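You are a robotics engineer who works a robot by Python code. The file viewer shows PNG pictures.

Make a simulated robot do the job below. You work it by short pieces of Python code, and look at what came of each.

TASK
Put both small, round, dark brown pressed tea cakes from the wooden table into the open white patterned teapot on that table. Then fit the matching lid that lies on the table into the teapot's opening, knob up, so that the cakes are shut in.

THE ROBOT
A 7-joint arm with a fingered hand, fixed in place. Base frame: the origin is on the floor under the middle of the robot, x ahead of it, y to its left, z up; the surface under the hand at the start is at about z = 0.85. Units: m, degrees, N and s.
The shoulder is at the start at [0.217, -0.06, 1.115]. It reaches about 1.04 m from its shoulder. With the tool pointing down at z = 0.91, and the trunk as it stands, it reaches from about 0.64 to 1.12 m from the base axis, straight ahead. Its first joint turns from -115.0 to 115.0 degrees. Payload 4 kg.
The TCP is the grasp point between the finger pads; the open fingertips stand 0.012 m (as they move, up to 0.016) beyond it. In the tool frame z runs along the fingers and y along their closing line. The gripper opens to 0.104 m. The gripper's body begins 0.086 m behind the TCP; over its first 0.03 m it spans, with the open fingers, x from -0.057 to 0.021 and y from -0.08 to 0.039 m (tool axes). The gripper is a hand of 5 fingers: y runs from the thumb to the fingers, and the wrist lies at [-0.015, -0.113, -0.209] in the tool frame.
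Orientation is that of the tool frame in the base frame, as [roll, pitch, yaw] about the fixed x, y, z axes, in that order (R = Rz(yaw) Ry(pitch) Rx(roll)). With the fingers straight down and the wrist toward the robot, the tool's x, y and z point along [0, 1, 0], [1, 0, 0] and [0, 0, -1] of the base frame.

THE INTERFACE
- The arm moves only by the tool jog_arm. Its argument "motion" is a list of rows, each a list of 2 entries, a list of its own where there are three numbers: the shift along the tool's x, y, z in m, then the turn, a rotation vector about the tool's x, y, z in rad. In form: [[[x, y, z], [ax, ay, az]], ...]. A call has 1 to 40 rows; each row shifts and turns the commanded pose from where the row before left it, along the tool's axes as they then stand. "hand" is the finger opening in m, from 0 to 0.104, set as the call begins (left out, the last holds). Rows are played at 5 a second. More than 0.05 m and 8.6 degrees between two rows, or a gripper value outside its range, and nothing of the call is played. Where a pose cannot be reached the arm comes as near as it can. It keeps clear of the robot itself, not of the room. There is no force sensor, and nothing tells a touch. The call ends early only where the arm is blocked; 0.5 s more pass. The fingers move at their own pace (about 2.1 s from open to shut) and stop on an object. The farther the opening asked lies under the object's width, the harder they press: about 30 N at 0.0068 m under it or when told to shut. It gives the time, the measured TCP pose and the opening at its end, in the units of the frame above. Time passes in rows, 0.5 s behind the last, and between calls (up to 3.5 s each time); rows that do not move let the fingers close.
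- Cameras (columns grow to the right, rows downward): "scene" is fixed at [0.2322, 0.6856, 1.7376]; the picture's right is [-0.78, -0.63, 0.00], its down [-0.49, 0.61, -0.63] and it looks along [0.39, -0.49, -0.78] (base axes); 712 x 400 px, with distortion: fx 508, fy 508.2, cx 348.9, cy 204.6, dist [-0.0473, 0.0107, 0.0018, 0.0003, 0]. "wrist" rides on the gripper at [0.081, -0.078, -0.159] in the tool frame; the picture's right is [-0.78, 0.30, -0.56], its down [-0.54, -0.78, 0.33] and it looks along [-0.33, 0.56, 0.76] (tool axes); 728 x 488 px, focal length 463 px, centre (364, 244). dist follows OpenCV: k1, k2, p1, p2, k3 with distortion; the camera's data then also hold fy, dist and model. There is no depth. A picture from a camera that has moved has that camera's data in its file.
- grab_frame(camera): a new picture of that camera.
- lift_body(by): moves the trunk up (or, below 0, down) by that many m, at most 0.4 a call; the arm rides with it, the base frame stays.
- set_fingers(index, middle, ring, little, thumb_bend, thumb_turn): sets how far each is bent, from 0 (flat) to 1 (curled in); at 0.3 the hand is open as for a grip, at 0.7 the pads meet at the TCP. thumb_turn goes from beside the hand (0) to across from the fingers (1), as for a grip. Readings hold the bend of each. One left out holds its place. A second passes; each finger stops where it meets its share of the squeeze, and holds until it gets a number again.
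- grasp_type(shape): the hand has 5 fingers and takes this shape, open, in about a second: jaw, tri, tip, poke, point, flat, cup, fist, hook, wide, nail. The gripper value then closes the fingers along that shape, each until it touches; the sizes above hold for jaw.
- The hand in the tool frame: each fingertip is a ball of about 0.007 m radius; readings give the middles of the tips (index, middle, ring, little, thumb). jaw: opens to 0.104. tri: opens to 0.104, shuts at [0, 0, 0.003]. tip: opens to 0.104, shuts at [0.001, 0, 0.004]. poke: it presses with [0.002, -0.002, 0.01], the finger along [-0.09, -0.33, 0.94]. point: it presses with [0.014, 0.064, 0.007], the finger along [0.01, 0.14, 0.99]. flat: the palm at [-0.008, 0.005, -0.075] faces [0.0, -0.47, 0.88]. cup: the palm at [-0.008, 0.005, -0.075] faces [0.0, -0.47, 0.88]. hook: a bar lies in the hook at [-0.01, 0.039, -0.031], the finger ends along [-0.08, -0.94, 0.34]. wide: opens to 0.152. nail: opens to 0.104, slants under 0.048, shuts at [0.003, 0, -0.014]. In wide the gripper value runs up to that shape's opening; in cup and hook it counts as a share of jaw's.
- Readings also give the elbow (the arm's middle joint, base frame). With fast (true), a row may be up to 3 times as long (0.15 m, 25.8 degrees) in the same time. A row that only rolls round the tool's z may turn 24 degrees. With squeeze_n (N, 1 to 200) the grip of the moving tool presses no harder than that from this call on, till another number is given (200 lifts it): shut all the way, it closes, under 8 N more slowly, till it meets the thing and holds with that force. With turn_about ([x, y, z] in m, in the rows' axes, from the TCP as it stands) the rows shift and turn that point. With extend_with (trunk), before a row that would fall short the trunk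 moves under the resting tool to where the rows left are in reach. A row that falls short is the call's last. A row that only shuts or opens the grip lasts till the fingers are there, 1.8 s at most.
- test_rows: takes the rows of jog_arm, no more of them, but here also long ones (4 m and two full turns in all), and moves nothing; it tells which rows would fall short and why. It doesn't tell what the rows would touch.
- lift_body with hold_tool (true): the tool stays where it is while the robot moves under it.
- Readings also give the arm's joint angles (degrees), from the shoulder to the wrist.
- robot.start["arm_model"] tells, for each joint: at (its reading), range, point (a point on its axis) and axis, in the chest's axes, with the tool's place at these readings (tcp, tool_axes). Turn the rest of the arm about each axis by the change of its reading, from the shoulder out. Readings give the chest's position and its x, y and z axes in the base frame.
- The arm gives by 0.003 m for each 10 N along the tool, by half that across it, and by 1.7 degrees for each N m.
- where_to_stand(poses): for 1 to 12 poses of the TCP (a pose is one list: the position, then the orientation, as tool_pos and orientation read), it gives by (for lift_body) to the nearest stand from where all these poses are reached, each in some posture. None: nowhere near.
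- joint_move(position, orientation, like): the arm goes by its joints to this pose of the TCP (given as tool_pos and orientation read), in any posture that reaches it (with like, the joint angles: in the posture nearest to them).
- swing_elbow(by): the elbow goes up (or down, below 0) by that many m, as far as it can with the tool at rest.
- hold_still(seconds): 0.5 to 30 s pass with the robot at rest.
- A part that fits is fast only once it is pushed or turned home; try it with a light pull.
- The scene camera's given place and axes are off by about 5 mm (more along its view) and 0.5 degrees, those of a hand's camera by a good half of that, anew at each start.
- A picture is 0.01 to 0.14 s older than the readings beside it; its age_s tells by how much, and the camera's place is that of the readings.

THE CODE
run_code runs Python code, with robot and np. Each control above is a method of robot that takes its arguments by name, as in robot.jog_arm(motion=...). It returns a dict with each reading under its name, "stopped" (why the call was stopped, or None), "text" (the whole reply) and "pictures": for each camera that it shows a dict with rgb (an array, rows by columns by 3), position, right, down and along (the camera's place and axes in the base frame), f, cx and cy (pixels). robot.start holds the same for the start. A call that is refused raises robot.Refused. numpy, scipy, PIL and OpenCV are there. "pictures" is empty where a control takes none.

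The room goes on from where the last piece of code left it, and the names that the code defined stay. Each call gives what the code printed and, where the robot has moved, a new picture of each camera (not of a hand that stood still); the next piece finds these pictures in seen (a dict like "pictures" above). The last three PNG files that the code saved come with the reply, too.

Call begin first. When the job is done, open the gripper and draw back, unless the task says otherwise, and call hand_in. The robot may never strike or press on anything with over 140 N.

Request:
begin()

```text
The code runs in /workdir/runs/start0.
time_s: 0.0
tool_pos: [0.5425, 0.2018, 1.2106]
orientation: [-179.9, 0.0, 90.0]
opening: 0.1036
shape: jaw
bend: [0.3, 0.3, 0.3, 0.3, 0.3, 0.97]
fingertips: [[0.0049, 0.0584, 0.0022], [-0.0112, 0.0586, 0.004], [-0.027, 0.0585, 0.0005], [-0.0432, 0.0567, -0.02], [0.0001, -0.0591, 0.002]]
joint angles: [-41.0, -10.3, 7.3, 124.5, -37.0, 45.7, 70.1]
elbow: [0.1848, -0.0784, 1.5375]
trunk travel left (down, up): [-0.65, 0.26]
chest position: [0.2183, 0.0002, 1.1144]
chest axes: [[1.0, 0.0004, -0.0006], [-0.0004, 1.0, 0.0], [0.0006, 0.0, 1.0]]
at 0 s; pictures: scene, wrist
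```

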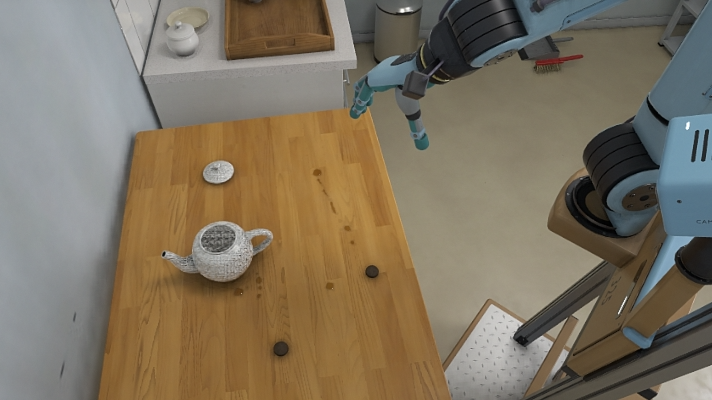

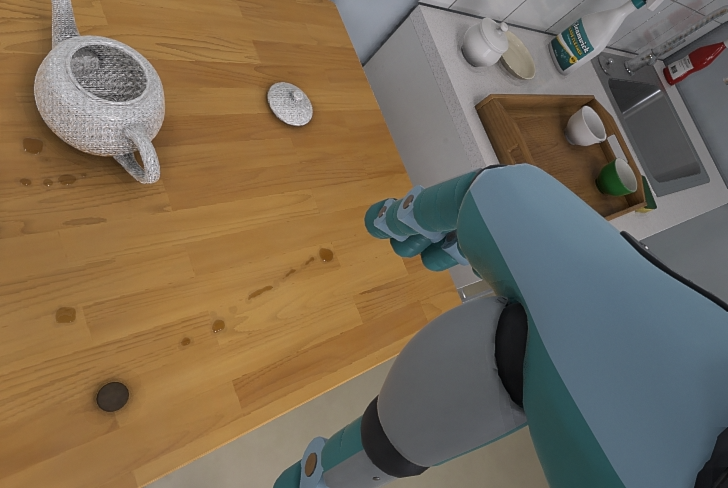

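```python
import numpy as np, cv2
from PIL import Image
s=robot.start
for k,v in s.items():
    if k not in('pictures','text'): print(k,v)
for c,p in s['pictures'].items():
    print(c,{k:v for k,v in p.items() if k!='rgb'})
def crop(p,x0,y0,x1,y1,sc,name):
    im=Image.fromarray(p['rgb']).crop((x0,y0,x1,y1)).resize((int((x1-x0)*sc),int((y1-y0)*sc)),Image.BICUBIC); im.save(name)
crop(s['pictures']['scene'],140,140,400,380,4,'a.png')
crop(s['pictures']['wrist'],0,0,340,220,3.5,'b.png')
```

```text
stopped None
time_s 0.0
tool_pos [0.5425, 0.2018, 1.2106]
orientation [-179.9, 0.0, 90.0]
opening 0.1036
shape jaw
bend [0.3, 0.3, 0.3, 0.3, 0.3, 0.97]
fingertips [[0.0049, 0.0584, 0.0022], [-0.0112, 0.0586, 0.004], [-0.027, 0.0585, 0.0005], [-0.0432, 0.0567, -0.02], [0.0001, -0.0591, 0.002]]
joint angles [-41.0, -10.3, 7.3, 124.5, -37.0, 45.7, 70.1]
elbow [0.1848, -0.0784, 1.5375]
trunk travel left (down, up) [-0.65, 0.26]
chest position [0.2183, 0.0002, 1.1144]
chest axes [[1.0, 0.0004, -0.0006], [-0.0004, 1.0, 0.0], [0.0006, 0.0, 1.0]]
arm_model {'at': [-41.01, -10.27, 7.27, 124.52, -36.97, 45.65, 70.12], 'range': [[-112.0, 112.0], [-18.0, 155.0], [-147.0, 147.0], [2.0, 147.0], [-164.0, 164.0], [-115.0, 115.0], [-172.0, 172.0]], 'point': [[-0.0006, -0.06, -0.0995], [-0.0007, -0.06, 0.0005], [-0.0179, -0.0749, 0.1256], [-0.0318, -0.0802, 0.4248], [0.0525, 0.0136, 0.4117], [0.2097, 0.1856, 0.3065], [0.2519, 0.1856, 0.2506]], 'axis': [[0.0006, 0.0, -1.0], [-0.6562, 0.7545, -0.0004], [-0.1352, -0.117, 0.9839], [-0.7449, 0.6668, -0.023], [0.6149, 0.6727, -0.4116], [-0.7509, 0.3399, -0.5663], [0.6022, 0.0002, -0.7984]], 'slides': [False, False, False, False, False, False, False], 'tcp': [0.3233, 0.2007, 0.0973], 'tool_axes': [[-0.0004, 1.0, 0.0], [1.0, 0.0004, 0.0005], [0.0005, 0.0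, -1.0]]}
scene {'position': array([0.2322, 0.6856, 1.7376]), 'right': array([-0.7765, -0.6302,  0.    ]), 'down': array([-0.4913,  0.6054, -0.6262]), 'along': array([ 0.3946, -0.4862, -0.7797]), 'f': 508.0, 'cx': 348.9, 'cy': 204.6, 'fy': 508.2, 'dist': array([-0.0473,  0.0107,  0.0018,  0.0003,  0.    ]), 'model': 'radial', 'age_s': 0.069}
wrist {'position': array([0.4631, 0.2823, 1.3703]), 'right': array([ 0.2971, -0.7766,  0.5557]), 'down': array([-0.7768, -0.5349, -0.3324]), 'along': array([ 0.5554, -0.3329, -0.7621]), 'f': 463.1, 'cx': 364.0, 'cy': 244.0, 'age_s': 0.036}
at 0 s; pictures: a.png, b.png
```

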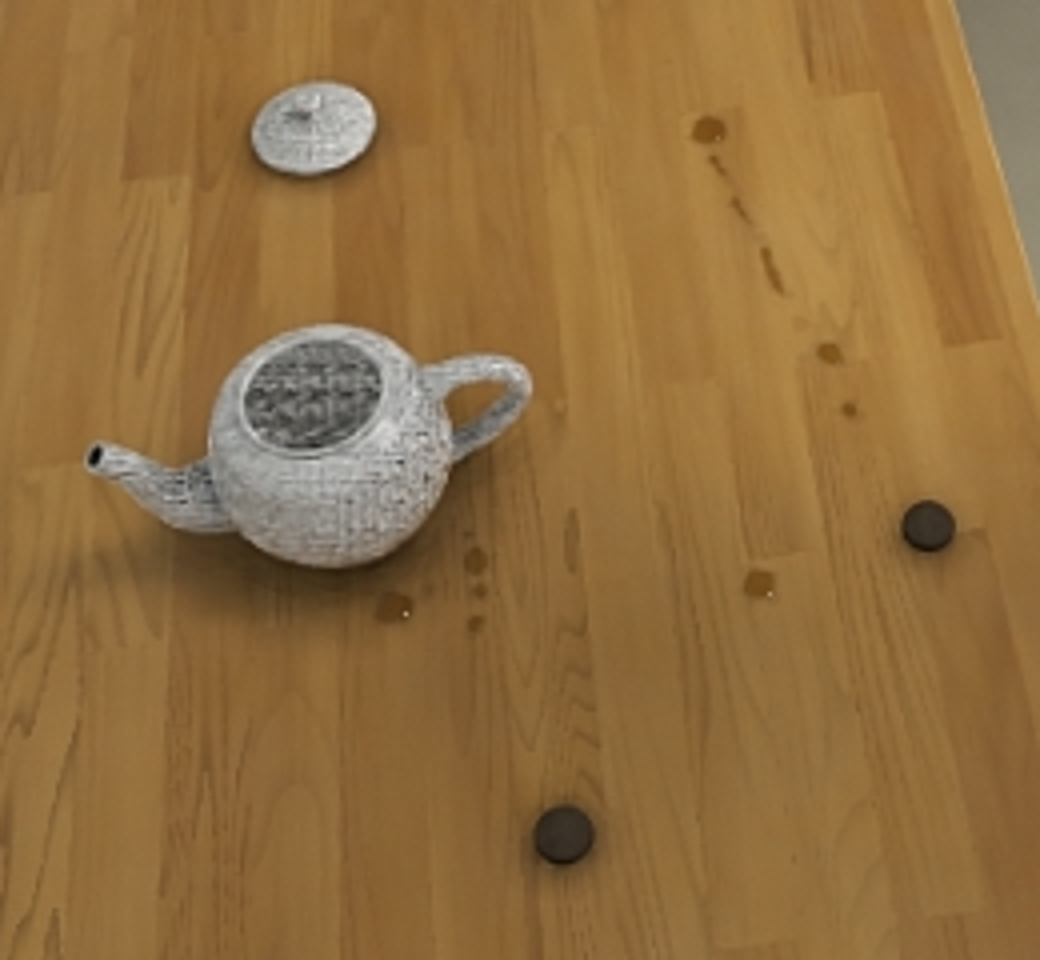

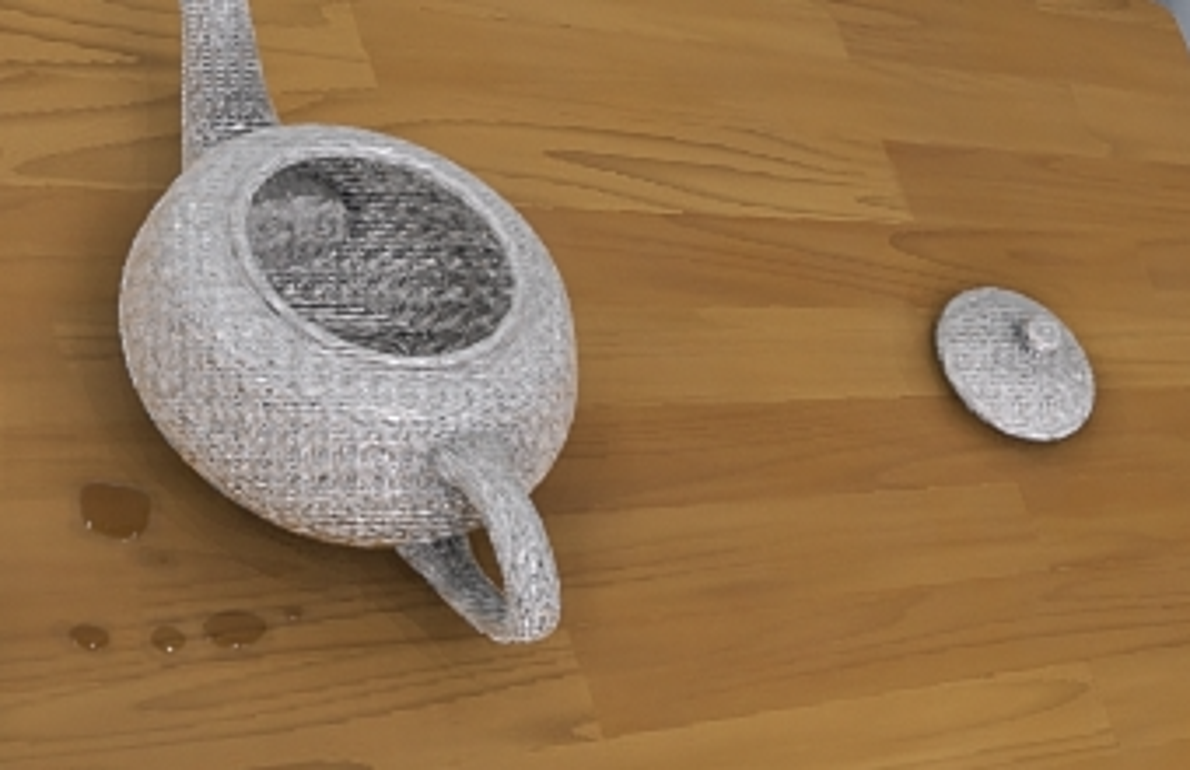

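```python
from scipy.spatial.transform import Rotation as Rot
from scipy.optimize import least_squares
np.set_printoptions(precision=4,suppress=True)
def ray(p,u,v):
    f=p['f'];fy=p.get('fy',f)
    if 'dist' in p:
        K=np.array([[f,0,p['cx']],[0,fy,p['cy']],[0,0,1]])
        x,y=cv2.undistortPoints(np.array([[[u,v]]],float),K,np.array(p['dist']))[0,0]
    else: x,y=(u-p['cx'])/f,(v-p['cy'])/fy
    d=x*np.array(p['right'])+y*np.array(p['down'])+np.array(p['along'])
    return np.array(p['position']),d/np.linalg.norm(d)
def proj(p,X):
    X=np.atleast_2d(X)-p['position']
    c=np.stack([X@p['right'],X@p['down'],X@p['along']],1)
    x,y=c[:,0]/c[:,2],c[:,1]/c[:,2]
    if 'dist' in p:
        k1,k2,p1,p2,k3=p['dist'];r=x*x+y*y;q=1+k1*r+k2*r*r+k3*r**3
        x,y=x*q+2*p1*x*y+p2*(r+2*x*x),y*q+p1*(r+2*y*y)+2*p2*x*y
    return np.stack([p['f']*x+p['cx'],p.get('fy',p['f'])*y+p['cy']],1)
def onz(p,u,v,z):
    o,d=ray(p,u,v);return o+d*(z-o[2])/d[2]
def tri(obs):
    A=np.zeros((3,3));b=np.zeros(3);rs=[ray(*o) for o in obs]
    for o,d in rs:
        M=np.eye(3)-np.outer(d,d);A+=M;b+=M@o
    X=np.linalg.solve(A,b)
    return X,[round(float(np.linalg.norm(np.cross(X-o,d))),4) for o,d in rs]
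S0=s['pictures']['scene'];W0=s['pictures']['wrist']
for n,a,b in [('cake1',(372,271),(112.5,396)),('drop',(317,172.3),(326,255)),('drop2',(330,286),(66,315)),('drop3',(238.3,291.7),(33,145.7)),('drop4',(347.5,228),(218,326)),('knob',(217.3,165.3),(298,95)),('lid',(218.5,172),(290,104)),('open',(218.5,238.5),(108.5,73))]:
    print(n,tri([(S0,*a),(W0,*b)]))
print(onz(S0,281,348.5,0.86))
for uv in [(136,132),(368,108),(447,399),(98,399)]: print(onz(S0,*uv,0.85))
```

```text
cake1 (array([0.525 , 0.2471, 0.8735]), [0.0034, 0.0034])
drop (array([0.8028, 0.098 , 0.8391]), [0.0049, 0.0049])
drop2 (array([0.5728, 0.3203, 0.8605]), [0.0031, 0.0031])
drop3 (array([0.7069, 0.4421, 0.8542]), [0.0027, 0.0027])
drop4 (array([0.6329, 0.1903, 0.862 ]), [0.0044, 0.0044])
knob (array([0.9842, 0.2479, 0.8701]), [0.001, 0.001])
lid (array([0.9856, 0.2488, 0.8453]), [0.0021, 0.0021])
open (array([0.7694, 0.4136, 0.9476]), [0.0025, 0.0025])
[0.5615 0.4751 0.86  ]
[1.2553 0.2902 0.85  ]
[ 0.8492 -0.155   0.85  ]
[0.2797 0.3589 0.85  ]
[0.7476 0.7422 0.85  ]
at 0 s; pictures: none, as the robot has not moved
```

```python
last=dict(s)
def Rof(o): return Rot.from_euler('xyz',o,degrees=True).as_matrix()
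def eul(R): return Rot.from_matrix(R).as_euler('xyz',degrees=True)
def Rdown(yaw=90): return Rof([180,0,yaw])
cmd={'p':np.array(s['tool_pos']),'R':Rof(s['orientation'])}
def upd(r,show=True):
    global last
    last=r
    if show: print('t',r.get('time_s'),'pos',r.get('tool_pos'),'ori',r.get('orientation'),'open',r.get('opening'),'stop',r.get('stopped'),'q',r.get('joint angles'))
    return r
def rows_to(p0,R0,p1,R1,step=0.03,ang=6):
    p0=np.array(p0,float);p1=np.array(p1,float)
    rv=Rot.from_matrix(R0.T@R1).as_rotvec()
    n=int(max(1,np.ceil(np.linalg.norm(p1-p0)/step-1e-6),np.ceil(np.degrees(np.linalg.norm(rv))/ang-1e-6)))
    rows=[];R=R0.copy()
    for i in range(n):
        rows.append([(R.T@((p1-p0)/n)).tolist(),(rv/n).tolist()])
        R=R@Rot.from_rotvec(rv/n).as_matrix()
    return rows
def cur(): return np.array(last['tool_pos']),Rof(last['orientation'])
def test(p,R):
    p0,R0=cur()
    r=robot.test_rows(motion=rows_to(p0,R0,p,R,0.04,8));print(r['text'])
for n,p in [('c1',[0.535,0.24,0.863]),('c2',[0.56,0.475,0.863]),('pot',[0.77,0.41,0.95]),('lid',[0.985,0.248,0.87])]:
    for yaw in (60,90,120,150):
        print(n,yaw,robot.where_to_stand(poses=[p+[180,0,yaw]])['text'])
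test([0.535,0.24,0.863],Rdown(90))
test([0.535,0.24,0.863],Rdown(120))
test([0.985,0.248,0.87],Rdown(100))
```

```text
c1 60 by: 0.0
c1 90 by: 0.0
c1 120 by: 0.0
c1 150 by: 0.0
c2 60 by: 0.0
c2 90 by: 0.0
c2 120 by: 0.0
c2 150 by: 0.0
pot 60 by: 0.0
pot 90 by: 0.0
pot 120 by: 0.0
pot 150 by: 0.0
lid 60 by: -0.1
lid 90 by: -0.1
lid 120 by: -0.1
lid 150 by: -0.1
every row is in reach
fingertips at the last pose, as now bent (base frame): [[0.592, 0.245, 0.861], [0.593, 0.228, 0.86], [0.593, 0.211, 0.864], [0.591, 0.196, 0.883], [0.475, 0.238, 0.862]]
every row is in reach
fingertips at the last pose, as now bent (base frame): [[0.581, 0.273, 0.861], [0.591, 0.259, 0.86], [0.599, 0.244, 0.864], [0.605, 0.23, 0.883], [0.483, 0.209, 0.862]]
every row is in reach
fingertips at the last pose, as now bent (base frame): [[1.04, 0.263, 0.869], [1.044, 0.247, 0.868], [1.047, 0.23, 0.872], [1.048, 0.215, 0.891], [0.926, 0.237, 0.869]]
at 0 s; pictures: scene, wrist
```

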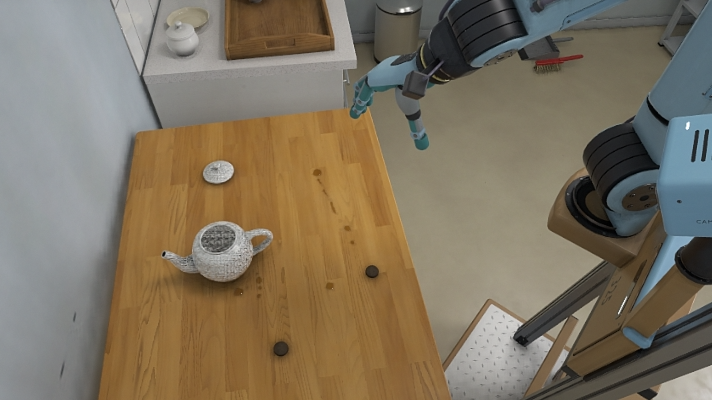

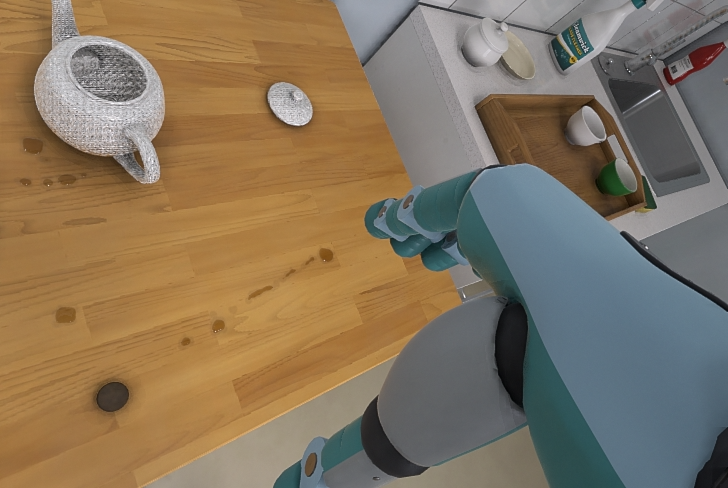

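```python
frames=[]
def snap(name=None):
    w=robot.grab_frame(camera='wrist');sc=robot.grab_frame(camera='scene')
    f={'w':w['pictures']['wrist'],'s':sc['pictures']['scene'],'p':np.array(last['tool_pos']),'R':Rof(last['orientation']),'tips':np.array(last['fingertips']),'name':name}
    frames.append(f);print('frame',len(frames)-1,name);return f
frames.append({'w':W0,'s':S0,'p':np.array(s['tool_pos']),'R':Rof(s['orientation']),'tips':np.array(s['fingertips']),'name':'start'})
def go(p,R=None,step=0.03,ang=6,show=True,**kw):
    p0,R0=cur()
    if R is None: R=cmd['R']
    rows=rows_to(p0,R0,p,R,step,ang)
    cmd['p']=np.array(p,float);cmd['R']=R
    for i in range(0,len(rows),40):
        r=upd(robot.jog_arm(motion=rows[i:i+40],**kw),show)
        if r['stopped']: print(r['text']);break
    return r
r=go([0.535,0.24,0.98],Rdown(110))
print(r['text'])
f=snap('c1 high')
```

```text
t 2.9 pos [0.5363, 0.2402, 0.982] ori [179.9, -0.1, 110.0] open 0.1038 stop None q [-37.5, 13.7, 12.2, 142.4, -115.5, 21.9, 139.7]
time_s: 2.9
tool_pos: [0.5363, 0.2402, 0.982]
orientation: [179.9, -0.1, 110.0]
opening: 0.1038
shape: jaw
bend: [0.3, 0.3, 0.3, 0.3, 0.3, 0.97]
fingertips: [[0.0049, 0.0584, 0.0022], [-0.0112, 0.0586, 0.004], [-0.027, 0.0585, 0.0005], [-0.0432, 0.0567, -0.02], [0.0001, -0.0591, 0.002]]
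joint angles: [-37.5, 13.7, 12.2, 142.4, -115.5, 21.9, 139.7]
elbow: [0.3202, 0.0326, 1.5168]
joints allow a turn about the tool's z of: [210.0, -220.0]
trunk travel left (down, up): [-0.65, 0.26]
chest position: [0.2184, 0.0003, 1.1144]
chest axes: [[1.0, 0.0, -0.0007], [0.0, 1.0, -0.0002], [0.0007, 0.0002, 1.0]]
frame 1 c1 high
at 3 s; pictures: scene, wrist
```

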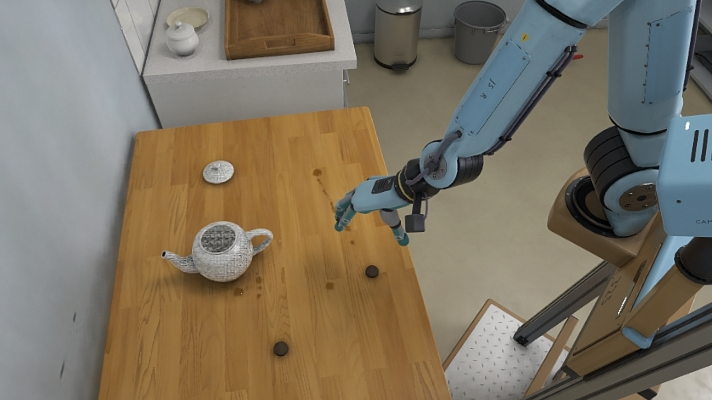

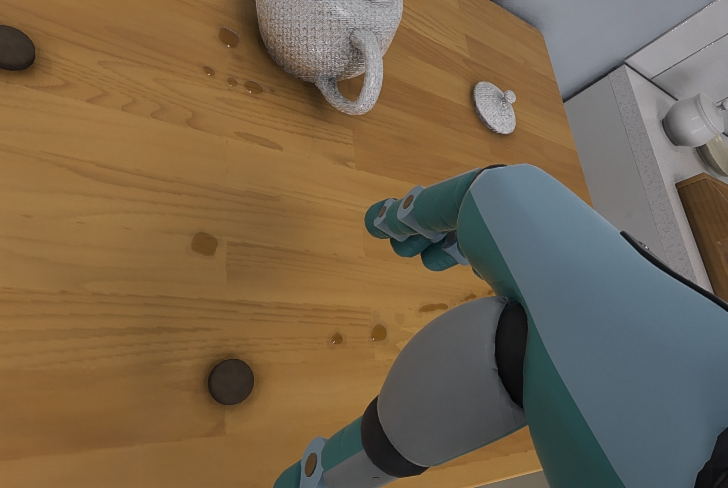

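```python
Z=[[0,0,0],[0,0,0]]
def hand(w,n=1,**kw):
    r=upd(robot.jog_arm(motion=[Z]*n,hand=w,**kw),False);print('open',r['opening'],r['shape'],'bend',r['bend'],'tips',r['fingertips'],r['stopped']);return r
ims=[]
for sh in ('tip','nail','tri'):
    r=upd(robot.grasp_type(shape=sh),False);print(sh,r['bend'],r['fingertips'])
    for w in (0.045,0.027,0.012):
        hand(w,3)
        if w==0.027:
            f=snap(sh);ims.append(np.hstack([f['w']['rgb'],cv2.resize(f['s']['rgb'][150:272,300:482],(728,488),interpolation=cv2.INTER_CUBIC)]))
Image.fromarray(np.vstack(ims)).save('a.png')
```

```text
tip [0.31, 0.92, 0.94, 0.92, 0.33, 0.97] [[-0.0001, 0.0575, 0.0013], [-0.0094, -0.0032, -0.0452], [-0.025, -0.0069, -0.0527], [-0.0359, -0.0088, -0.056], [0.0001, -0.0591, 0.002]]
open 0.0449 tip bend [0.52, 0.93, 0.95, 0.96, 0.51, 1.0] tips [[-0.0002, 0.03, 0.0039], [-0.0089, -0.004, -0.0472], [-0.0259, -0.0071, -0.0545], [-0.0373, -0.009, -0.062], [-0.0002, -0.031, 0.0025]] None
open 0.0291 tip bend [0.59, 0.93, 0.95, 0.96, 0.59, 1.0] tips [[0.0004, 0.0208, 0.0035], [-0.0089, -0.004, -0.0472], [-0.0259, -0.0071, -0.0545], [-0.0364, -0.0082, -0.0616], [-0.0001, -0.0224, 0.0037]] None
frame 2 tip
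open 0.0127 tip bend [0.65, 0.93, 0.95, 0.96, 0.65, 1.0] tips [[0.001, 0.0123, 0.0052], [-0.0089, -0.004, -0.0472], [-0.0259, -0.0071, -0.0545], [-0.0364, -0.0082, -0.0616], [-0.0003, -0.0141, 0.0028]] None
nail [0.31, 0.93, 0.95, 0.96, 0.33, 0.97] [[0.0005, 0.0583, 0.0014], [-0.0089, -0.004, -0.0472], [-0.0259, -0.0071, -0.0545], [-0.0364, -0.0082, -0.0616], [-0.0002, -0.0593, 0.0018]]
open 0.0453 nail bend [0.62, 0.93, 0.95, 0.96, 0.4, 1.0] tips [[0.0017, 0.0297, -0.0141], [-0.0089, -0.004, -0.0472], [-0.0259, -0.0071, -0.0545], [-0.0364, -0.0082, -0.0616], [0.0017, -0.031, -0.0151]] None
open 0.0272 nail bend [0.71, 0.93, 0.95, 0.96, 0.5, 1.0] tips [[0.0022, 0.0207, -0.0141], [-0.0089, -0.004, -0.0472], [-0.0259, -0.0071, -0.0545], [-0.0372, -0.0087, -0.062], [0.0017, -0.0208, -0.0146]] None
frame 3 nail
open 0.0127 nail bend [0.73, 0.93, 0.95, 0.96, 0.5, 1.0] tips [[0.0028, 0.0131, -0.0139], [-0.0089, -0.004, -0.0472], [-0.025, -0.0075, -0.0564], [-0.0372, -0.0087, -0.062], [0.0027, -0.0145, -0.0155]] None
tri [0.31, 0.34, 0.95, 0.96, 0.34, 0.98] [[0.0081, 0.0581, 0.0027], [-0.0102, 0.0542, 0.004], [-0.025, -0.0075, -0.0564], [-0.0372, -0.0087, -0.062], [0.0013, -0.0583, 0.0023]]
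open 0.0448 tri bend [0.53, 0.53, 0.95, 0.96, 0.53, 1.0] tips [[0.008, 0.0288, 0.0039], [-0.0086, 0.0288, 0.0039], [-0.0247, -0.0072, -0.0556], [-0.0364, -0.0078, -0.0619], [0.0003, -0.0302, 0.0035]] None
open 0.0271 tri bend [0.59, 0.6, 0.95, 0.96, 0.59, 1.0] tips [[0.0076, 0.0209, 0.004], [-0.0087, 0.0197, 0.0036], [-0.0247, -0.0072, -0.0556], [-0.0361, -0.0075, -0.0624], [0.0003, -0.0214, 0.0035]] None
frame 4 tri
open 0.0115 tri bend [0.65, 0.65, 0.95, 0.96, 0.66, 1.0] tips [[0.0091, 0.013, 0.0047], [-0.0099, 0.0121, 0.004], [-0.0247, -0.0072, -0.0556], [-0.036, -0.0086, -0.0618], [-0.0003, -0.015, 0.0031]] None
at 22 s; pictures: scene, wrist, a.png
```

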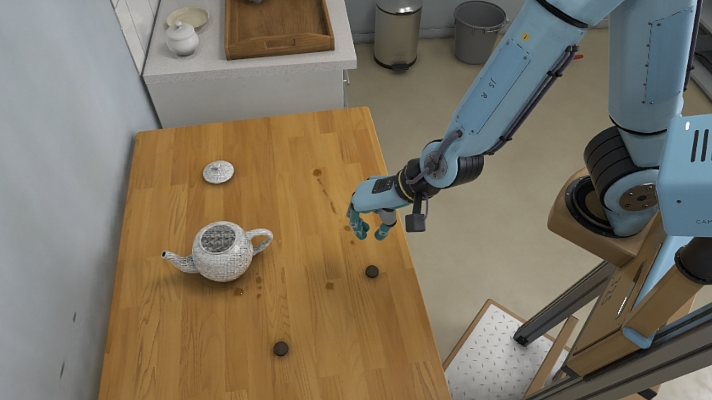

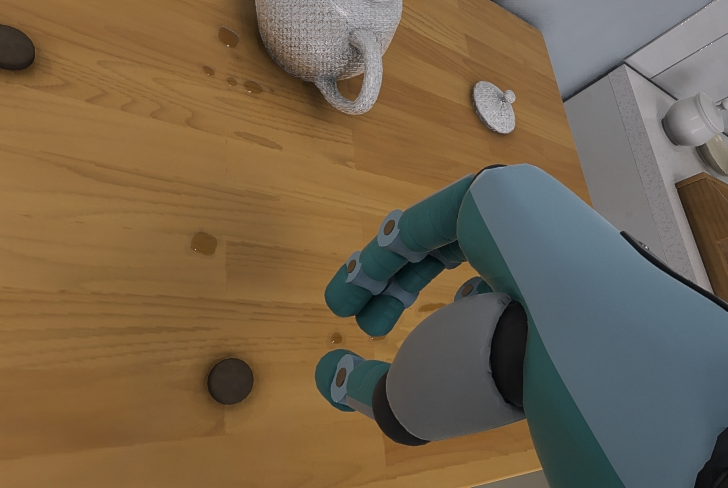

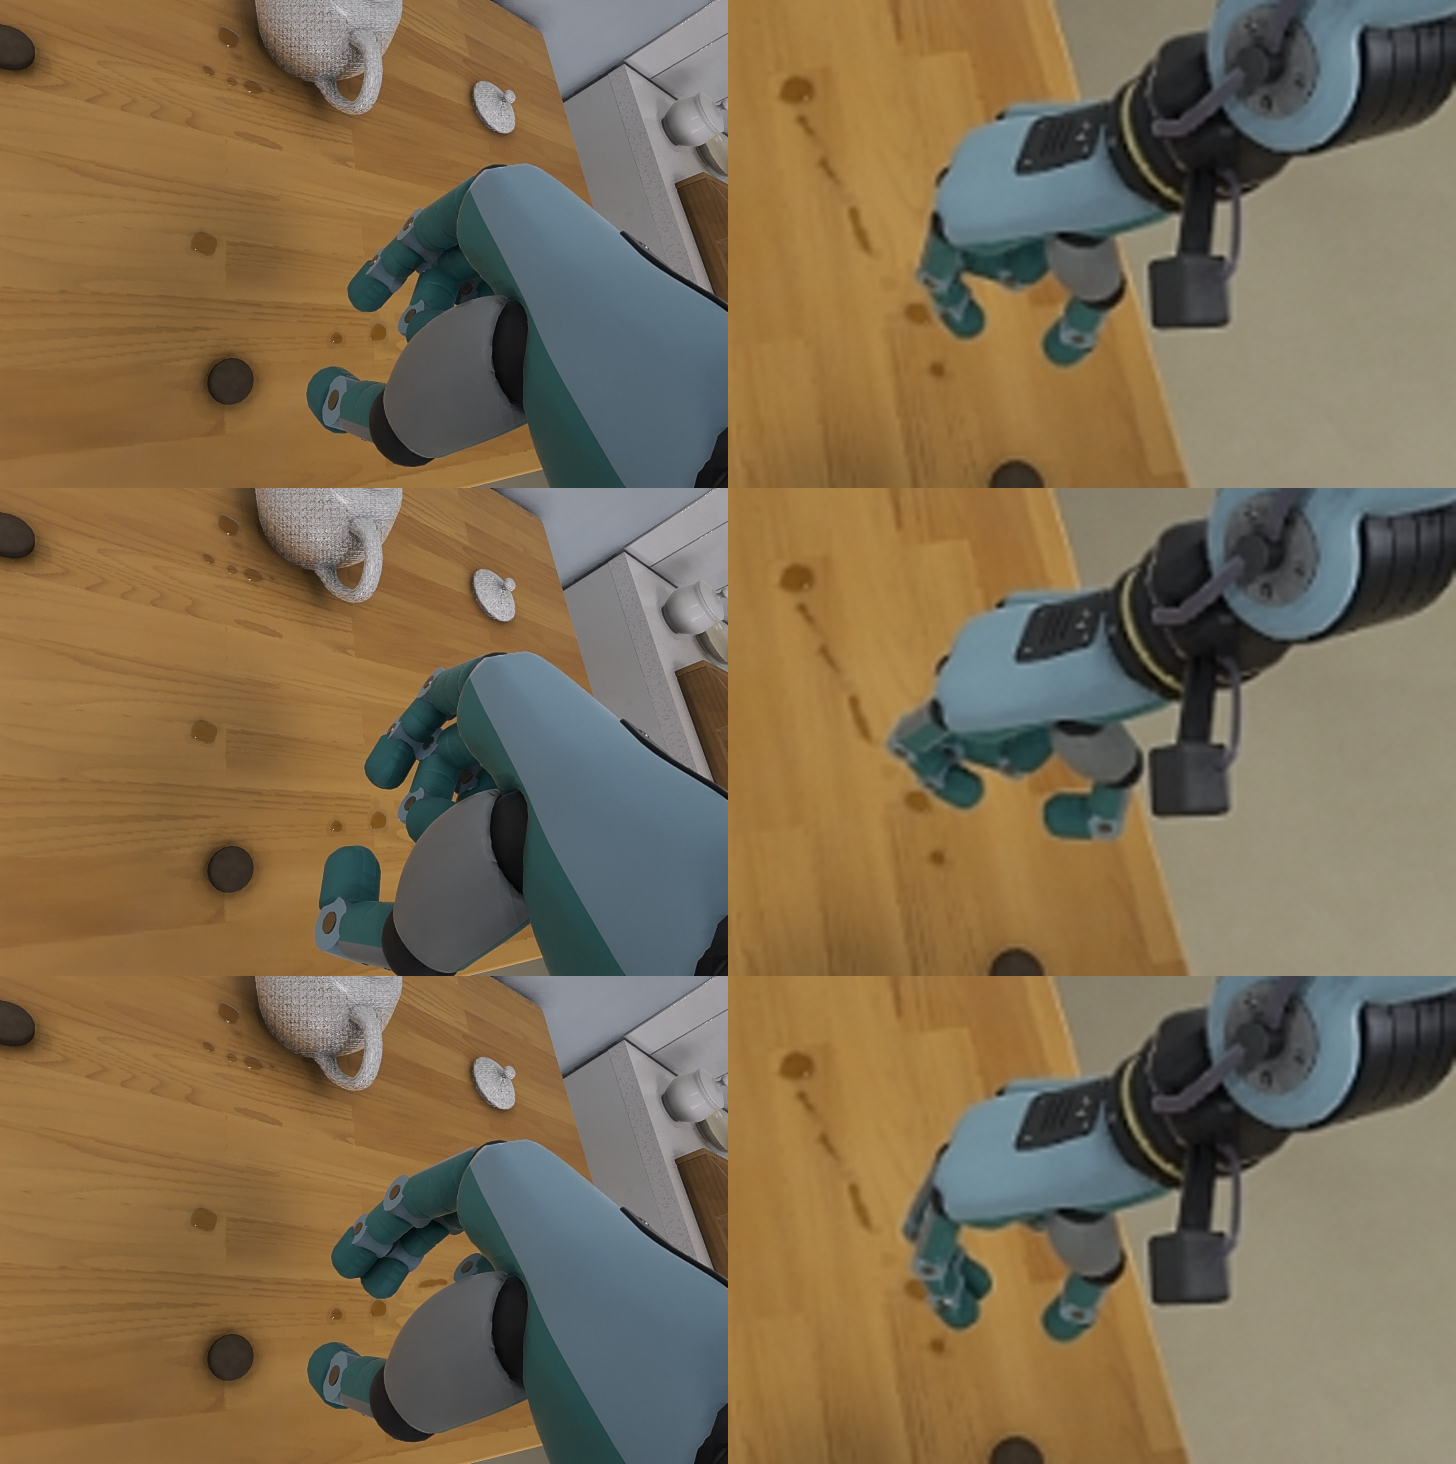

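```python
ims=[]
go([0.55,0.33,1.0],Rdown(120));go([0.56,0.47,0.97],Rdown(135));ims.append(snap('c2')['w']['rgb'])
go([0.58,0.45,1.05],Rdown(135));go([0.66,0.36,1.05],Rdown(120));ims.append(snap('pot1')['w']['rgb'])
go([0.77,0.41,1.04],Rdown(120));ims.append(snap('pot2')['w']['rgb'])
go([0.77,0.37,1.05],Rdown(70));ims.append(snap('pot3')['w']['rgb'])
Image.fromarray(np.vstack([np.hstack(ims[:2]),np.hstack(ims[2:])])).save('a.png')
```

```text
t 23.1 pos [0.5452, 0.3292, 1.0] ori [179.7, 0.2, 120.0] open 0.0109 stop None q [-44.8, 17.6, 9.8, 130.8, -100.9, 17.3, 119.2]
t 24.6 pos [0.5622, 0.4706, 0.9676] ori [-179.8, -0.4, 135.0] open 0.0109 stop None q [-48.1, 32.4, 12.3, 110.8, -87.7, 13.2, 94.9]
frame 5 c2
t 25.6 pos [0.5786, 0.4483, 1.0519] ori [-179.9, 0.1, 135.0] open 0.0109 stop None q [-34.1, 25.6, 26.8, 109.0, -60.1, 20.0, 62.5]
t 27.2 pos [0.6598, 0.3594, 1.0498] ori [-179.9, 0.0, 119.8] open 0.0109 stop None q [-29.6, 23.1, 18.7, 111.7, -59.9, 18.5, 68.0]
frame 6 pot1
t 28.6 pos [0.7711, 0.4123, 1.0391] ori [179.9, -0.1, 120.3] open 0.0109 stop None q [-23.8, 38.5, 25.8, 89.1, -53.4, 26.4, 51.9]
frame 7 pot2
t 30.9 pos [0.7698, 0.3698, 1.0507] ori [179.8, -0.1, 70.0] open 0.0109 stop None q [-40.9, 38.1, 7.8, 84.1, -50.7, 53.4, 96.4]
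frame 8 pot3
at 31 s; pictures: scene, wrist, a.png
```

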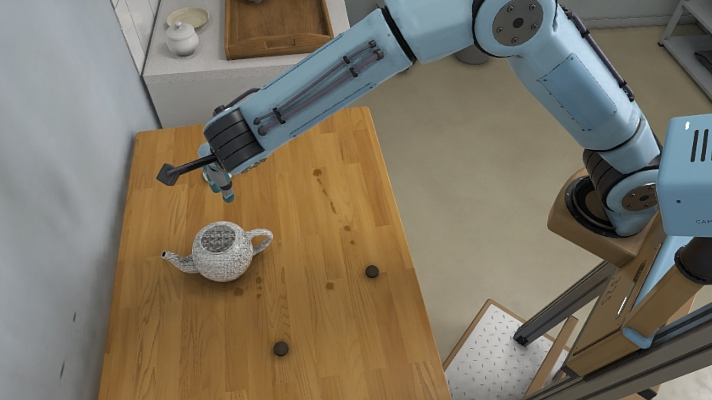

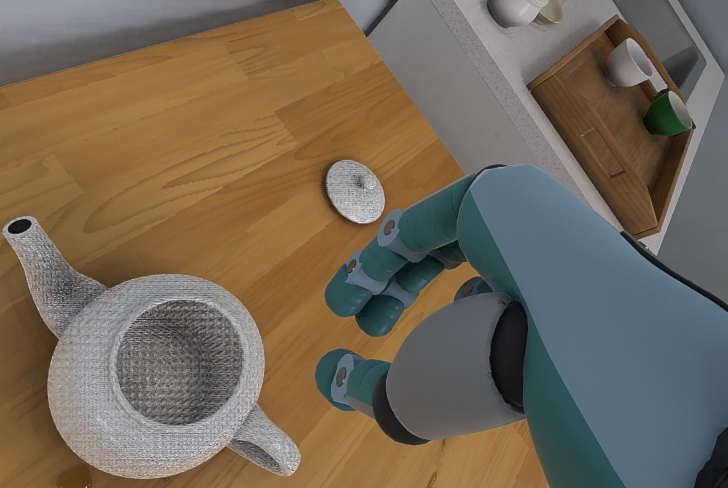

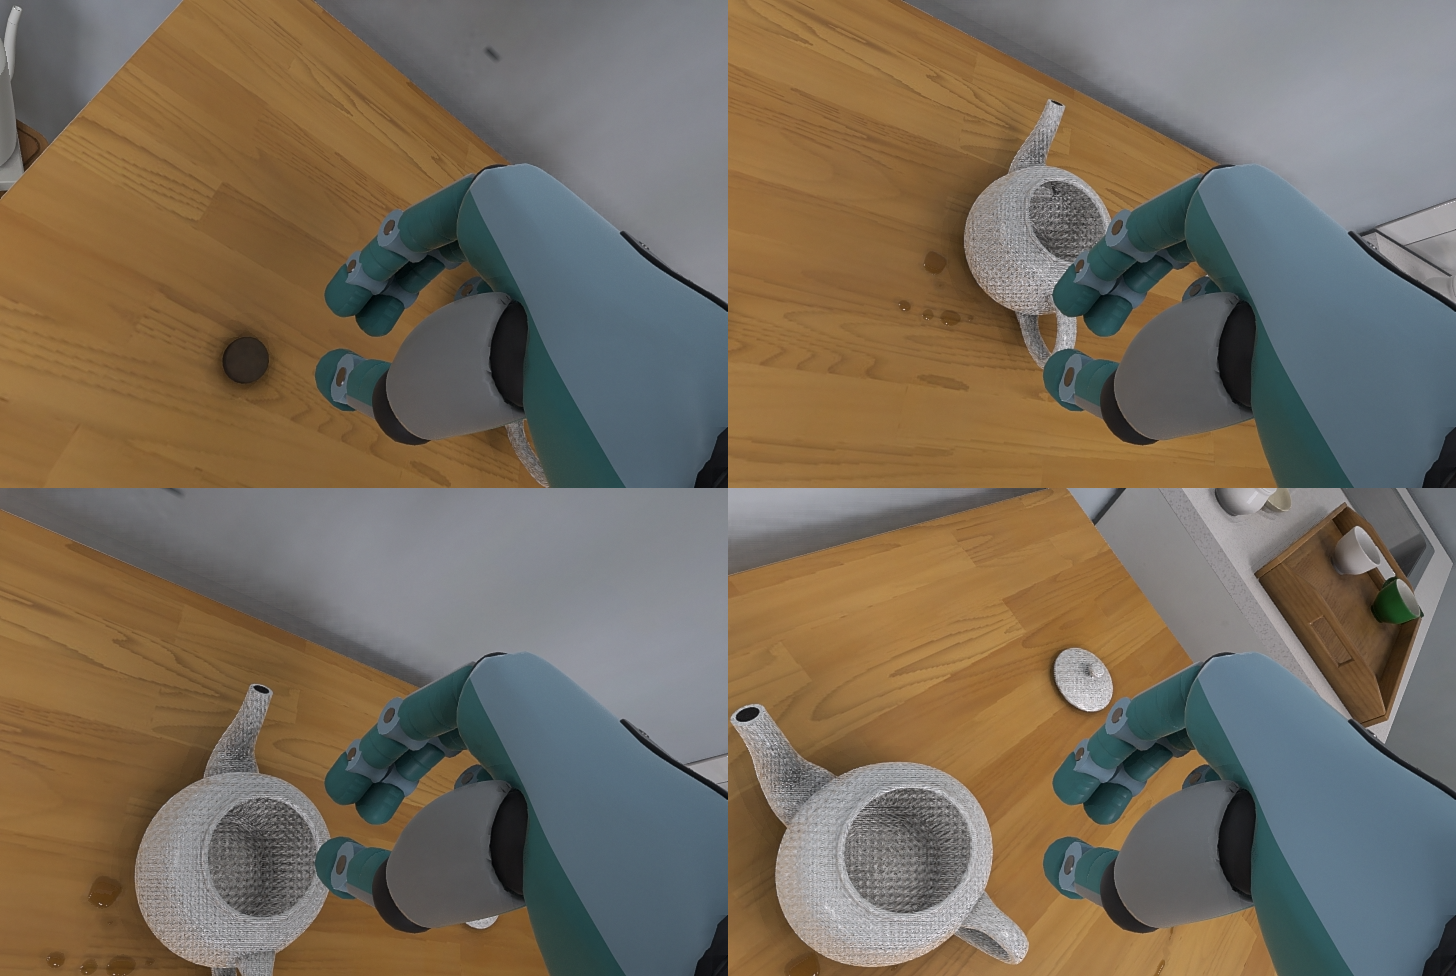

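```python
ims=[]
go([0.85,0.20,1.03],Rdown(90));
go([0.88,0.15,0.92],Rdown(100));ims.append(snap('lid1')['w']['rgb'])
go([0.95,0.20,0.93],Rdown(100));ims.append(snap('lid2')['w']['rgb'])
go([0.975,0.24,0.94],Rdown(130));ims.append(snap('lid3')['w']['rgb'])
go([0.96,0.22,0.94],Rdown(75));ims.append(snap('lid4')['w']['rgb'])
Image.fromarray(np.vstack([np.hstack(ims[:2]),np.hstack(ims[2:])])).save('a.png')
```

```text
t 32.8 pos [0.8519, 0.1999, 1.0293] ori [-179.8, 0.4, 90.1] open 0.0109 stop None q [-17.5, 32.8, 10.6, 97.5, -54.7, 25.4, 70.0]
t 34.4 pos [0.8771, 0.1501, 0.9214] ori [179.7, 0.0, 99.6] open 0.0109 stop None q [-20.0, 42.0, -3.0, 100.0, -70.7, 3.5, 78.4]
frame 9 lid1
t 36.2 pos [0.951, 0.2016, 0.9307] ori [-179.7, -0.4, 100.0] open 0.0109 stop None q [-7.7, 52.0, 20.4, 80.1, -60.1, 21.7, 57.0]
frame 10 lid2
t 38.0 pos [0.9733, 0.2389, 0.9392] ori [180.0, 0.5, 130.2] open 0.0109 stop None q [5.7, 65.4, 49.6, 66.9, -53.1, 30.8, 6.3]
frame 11 lid3
t 41.1 pos [0.9609, 0.2183, 0.9405] ori [-179.8, -0.3, 74.9] open 0.0109 stop None q [-18.3, 53.9, 11.9, 71.9, -57.4, 37.4, 80.1]
frame 12 lid4
at 41 s; pictures: scene, wrist, a.png
```

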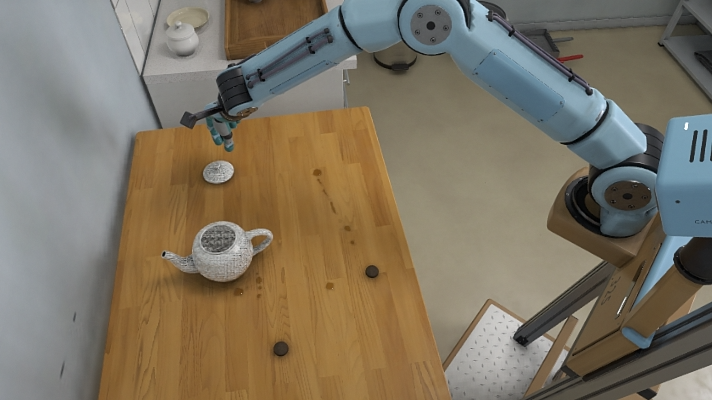

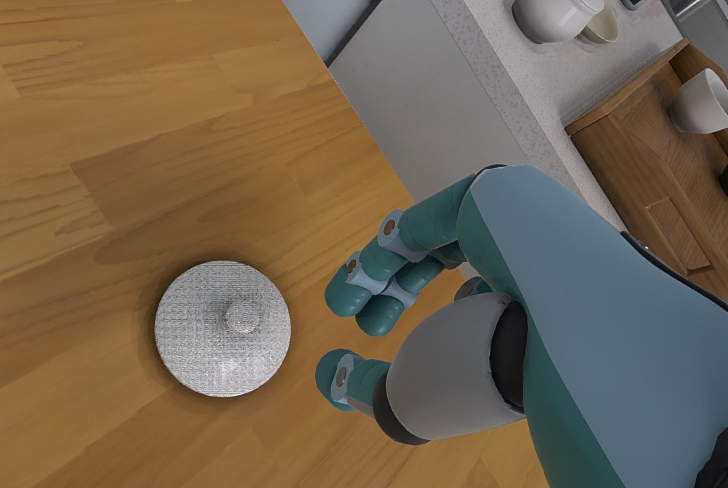

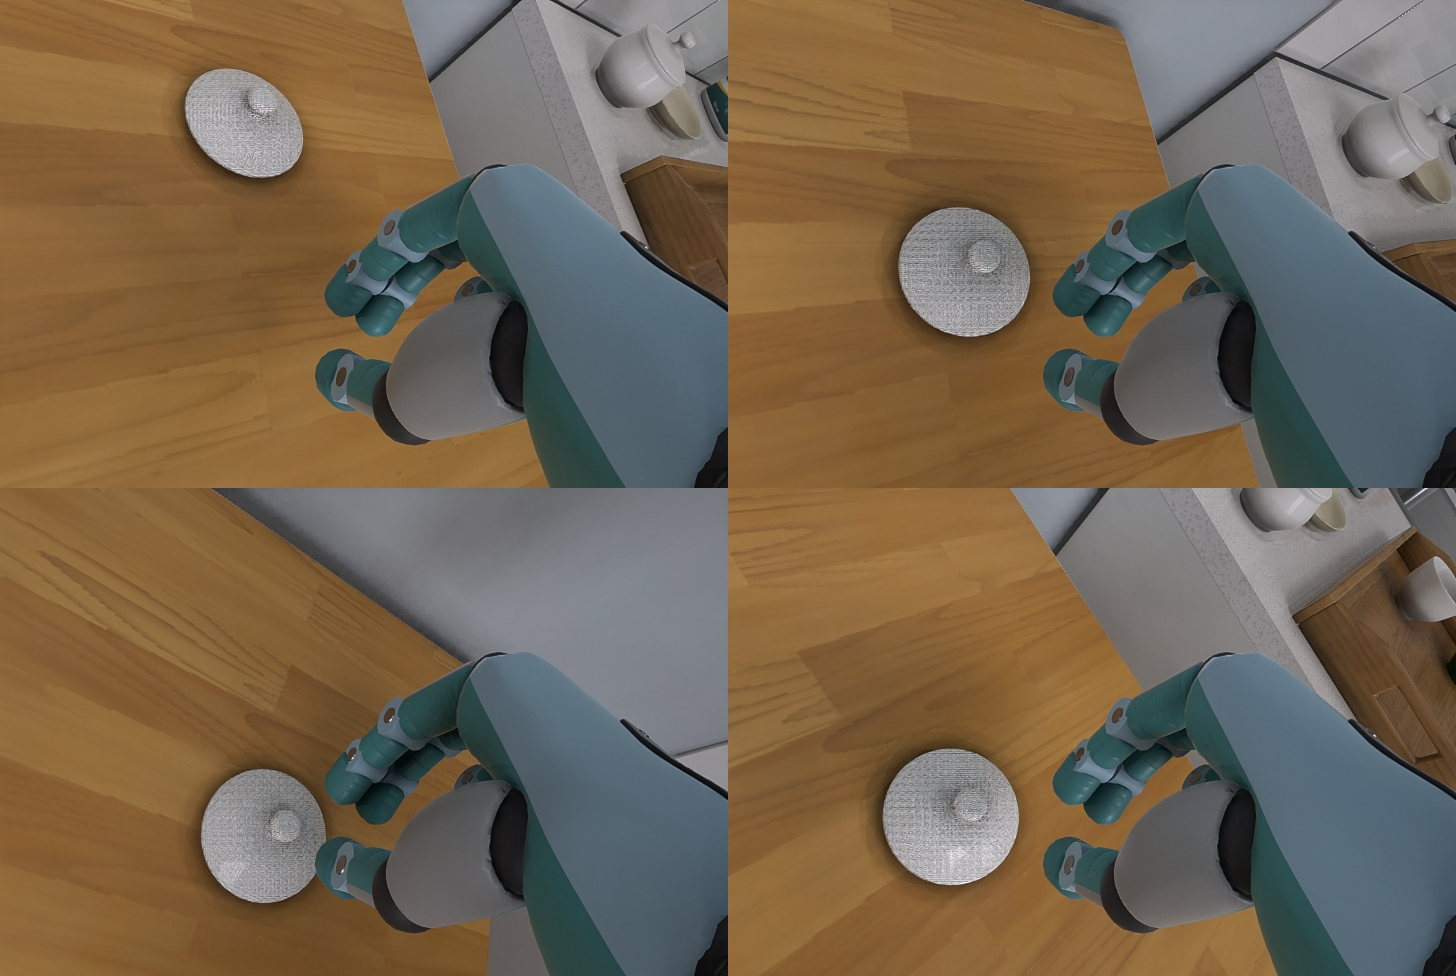

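```python
def camR(p): return np.stack([p['right'],p['down'],p['along']],1)
for i in (0,1,5,8,11):
    f=frames[i];print(f['R'].T@(f['w']['position']-f['p']),(f['R'].T@camR(f['w'])).T.ravel())
res=0.0007;X0,X1,Y0,Y1=0.35,1.28,-0.1,0.85
gx,gy=np.meshgrid(np.arange(X0,X1,res),np.arange(Y0,Y1,res))
def rect(p,z):
    P=np.stack([gx.ravel(),gy.ravel(),np.full(gx.size,z)],1)
    dep=(P-p['position'])@p['along']
    uv=proj(p,P).astype(np.float32);uv[dep<0.05]=-10
    mx,my=uv[:,0].reshape(gx.shape),uv[:,1].reshape(gx.shape)
    hsv=cv2.cvtColor(p['rgb'],cv2.COLOR_RGB2HSV)
    m=((hsv[...,0]>8)&(hsv[...,0]<25)&(hsv[...,1]>120)&(hsv[...,2]>60)).astype(np.uint8)
    m=cv2.erode(m,np.ones((5,5),np.uint8))
    g=np.log(cv2.cvtColor(p['rgb'],cv2.COLOR_RGB2GRAY).astype(np.float32)+5)
    G=cv2.remap(g,mx,my,cv2.INTER_LINEAR);M=cv2.remap(m,mx,my,cv2.INTER_NEAREST)
    M[(np.linalg.norm(P-p['position'],axis=1)>(0.65 if 'dist' not in p else 2)).reshape(gx.shape)]=0
    Mf=M.astype(np.float32)
    hp=cv2.GaussianBlur(G,(0,0),1.2)-cv2.GaussianBlur(G*Mf,(0,0),10)/(cv2.GaussianBlur(Mf,(0,0),10)+1e-6)
    return hp*Mf,M
use=[0,1,5,6,7,8,9,10,11,12]
def matchall(cams,z,sr=22,h=32):
    Rr={k:rect(c,z) for k,c in cams.items()};ks=list(cams);out=[]
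    for ia,a in enumerate(ks):
        A,MA=Rr[a]
        ev=cv2.cornerMinEigenVal(A,31,3);EA=cv2.erode(MA,np.ones((2*h+1,2*h+1),np.uint8))
        for b in ks[ia+1:]:
            B,MB=Rr[b];EB=cv2.erode(MB,np.ones((2*h+21,2*h+21),np.uint8))
            mm=(EA&EB);mm[:h+sr+1]=0;mm[-h-sr-1:]=0;mm[:,:h+sr+1]=0;mm[:,-h-sr-1:]=0
            if mm.sum()<100: continue
            pts=cv2.goodFeaturesToTrack(A,40,0.02,30,mask=mm,blockSize=31)
            if pts is None: continue
            for x,y in pts[:,0].astype(int):
                c=cv2.matchTemplate(B[y-h-sr:y+h+sr+1,x-h-sr:x+h+sr+1],A[y-h:y+h+1,x-h:x+h+1],cv2.TM_CCOEFF_NORMED)
                j,i=np.unravel_index(c.argmax(),c.shape)
                if c[j,i]<0.7 or min(i,j)<1 or max(i,j)>2*sr-1: continue
                Hm=-np.array([[c[j,i+1]-2*c[j,i]+c[j,i-1],(c[j+1,i+1]+c[j-1,i-1]-c[j+1,i-1]-c[j-1,i+1])/4],[0,c[j+1,i]-2*c[j,i]+c[j-1,i]]]);Hm[1,0]=Hm[0,1]
                e=np.linalg.eigvalsh(Hm)
                if e[0]<0.002: continue
                d=np.linalg.solve(Hm,[(c[j,i+1]-c[j,i-1])/2,(c[j+1,i]-c[j-1,i])/2])
                pa=[X0+x*res,Y0+y*res,z];pb=[X0+(x+i-sr+d[0])*res,Y0+(y+j-sr+d[1])*res,z]
                out.append((a,b,proj(cams[a],pa)[0],proj(cams[b],pb)[0]))
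    return out
cams={i:frames[i]['w'] for i in use};cams['s']=S0
M=matchall(cams,0.85)
from collections import Counter
print(len(M),Counter((m[0],m[1]) for m in M))
```

```text
[ 0.0805 -0.0797 -0.1596] [-0.7766  0.2961 -0.5562 -0.5349 -0.7762  0.3338 -0.3329  0.5567  0.7611]
[ 0.0811 -0.0792 -0.1579] [-0.7762  0.293  -0.5582 -0.5331 -0.7777  0.333  -0.3366  0.5561  0.7599]
[ 0.0795 -0.0787 -0.1611] [-0.7761  0.2953 -0.5572 -0.5341 -0.7774  0.3322 -0.335   0.5553  0.7611]
[ 0.0806 -0.0767 -0.1587] [-0.7762  0.2962 -0.5565 -0.5353 -0.776   0.3336 -0.3331  0.5569  0.7609]
[ 0.0807 -0.0774 -0.1594] [-0.7767  0.2956 -0.5561 -0.5344 -0.7767  0.3333 -0.3335  0.5561  0.7612]
539 Counter({(8, 's'): 40, (1, 's'): 39, (6, 's'): 39, (0, 's'): 35, (9, 's'): 27, (11, 's'): 26, (5, 's'): 25, (10, 's'): 25, (8, 10): 24, (8, 12): 23, (8, 11): 22, (10, 12): 21, (7, 's'): 19, (12, 's'): 18, (6, 7): 16, (0, 1): 12, (5, 6): 12, (8, 9): 12, (1, 6): 11, (1, 8): 11, (1, 11): 11, (9, 12): 10, (10, 11): 10, (0, 6): 8, (6, 8): 8, (9, 10): 8, (11, 12): 5, (5, 7): 4, (6, 11): 4, (7, 8): 4, (9, 11): 4, (1, 9): 3, (1, 10): 3})
at 41 s; pictures: none, as the robot has not moved
```

```python
def adj(p,x):
    R=camR(p);R2=R@Rot.from_rotvec(x[3:6]).as_matrix();q=dict(p)
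    q['position']=np.array(p['position'])+R@x[:3];q['right'],q['down'],q['along']=R2.T
    return q
def rays(p,uv):
    uv=np.asarray(uv,float)
    if 'dist' in p:
        K=np.array([[p['f'],0,p['cx']],[0,p['fy'],p['cy']],[0,0,1]]);xy=cv2.undistortPoints(uv[:,None],K,np.array(p['dist']))[:,0]
    else: xy=(uv-[p['cx'],p['cy']])/p['f']
    return np.c_[xy,np.ones(len(xy))]@camR(p).T
def onzs(p,uv,z):
    d=rays(p,uv);return p['position']+d*((z-p['position'][2])/d[:,2])[:,None]
def ba(M,cams,sp=0.0007,sa=0.002):
    ks=[k for k in cams if k!='s'];G={}
    for a,b,u,v in M: G.setdefault((a,b),[]).append(np.r_[u,v])
    G={k:np.array(v) for k,v in G.items()}
    def cs(x):
        c={k:adj(adj(cams[k],x[1:7]),x[13+6*i:19+6*i]) for i,k in enumerate(ks)};c['s']=adj(cams['s'],x[7:13]);return c
    def f(x,raw=False):
        c=cs(x);r=[]
        for (a,b),g in G.items():
            r.append(((onzs(c[a],g[:,:2],x[0])-onzs(c[b],g[:,2:],x[0]))[:,:2]/(0.0008 if b=='s' else 0.0004)).ravel())
        r=np.concatenate(r)
        if raw: return r
        r=np.sign(r)*np.sqrt(2*np.log1p(r*r/2))
        return np.r_[r,x[1:4]/0.003,x[4:7]/0.005,x[7:10]/0.006,x[10:13]/0.009,(x[13:].reshape(-1,6)/([sp]*3+[sa]*3)).ravel()]
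    x0=np.zeros(13+6*len(ks));x0[0]=0.85
    o=least_squares(f,x0,x_scale=0.001)
    sd=np.sqrt(np.diag(np.linalg.inv(o.jac.T@o.jac)))
    print('z',o.x[0],sd[0],'w',o.x[1:7],sd[1:7],'s',o.x[7:13],'med',np.median(abs(f(o.x,True))),'cost',o.cost)
    print(o.x[13:].reshape(-1,6)*1000)
    return o.x,cs(o.x)
x,C=ba(M,cams)
x,C=ba(M,cams,0.0001,0.0002)
```

```text
z 0.8499129135235651 0.002747324489777453 w [ 0.0001 -0.0014  0.0016 -0.0004  0.0022 -0.0023] [0.0016 0.0011 0.0021 0.0012 0.0011 0.0014] s [-0.0012  0.004  -0.007   0.0002  0.0076  0.0114] med 0.17173322166975924 cost 77.48770194210562
[[ 0.21   -0.0066  0.5412  0.3227  1.5387 -0.9332]
 [ 0.3957 -0.3742  0.1538  2.0987 -0.135  -2.1311]
 [-0.4369  0.0321  0.05   -0.0652 -0.7324 -0.2582]
 [ 0.4982 -0.9091  0.4999  0.7224  0.7779  0.5754]
 [-0.5021  0.5836 -0.4483 -2.0411 -0.9493 -0.061 ]
 [-0.0666  0.313  -0.7608 -1.0378 -0.4478  0.2392]
 [ 0.2532  0.467  -0.1085 -0.9185  0.0433  0.6909]
 [ 0.0236 -0.4022 -0.0797  1.3853  0.295   0.589 ]
 [-0.1981  0.3829 -0.2632 -0.3079  0.2976  0.0746]
 [-0.1694 -0.165   0.5004 -0.2153 -0.3436  0.8537]]
z 0.8513836394023577 0.0025956934961384255 w [ 0.0004 -0.0019  0.0007  0.0003  0.0034 -0.0022] [0.0014 0.0009 0.002  0.0003 0.0003 0.0004] s [ 0.0003  0.003  -0.0077 -0.0003  0.0062  0.0126] med 0.2939995299928999 cost 350.9995638779522
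[[ 0.1862  0.1322  0.1071 -0.2459  0.4765 -0.1642]
 [ 0.0119 -0.5086 -0.1259  1.1815  0.0005 -0.3044]
 [-0.2975  0.0734  0.0263 -0.1341 -0.4876 -0.0996]
 [ 0.4115 -0.624   0.0965  0.8766  0.7303  0.7866]
 [-0.3477  0.5658 -0.0885 -0.8458 -0.5759 -0.3668]
 [-0.2209  0.3288  0.0039 -0.7614 -0.4902 -0.0761]
 [ 0.1772  0.337   0.0855 -0.5109  0.2546  0.0893]
 [ 0.1564 -0.5598 -0.1387  0.7628  0.1868  0.1719]
 [-0.0096  0.3076 -0.006  -0.3453 -0.0006 -0.0688]
 [-0.0669 -0.0543  0.0406  0.0231 -0.089   0.0285]]
at 41 s; pictures: none, as the robot has not moved
```

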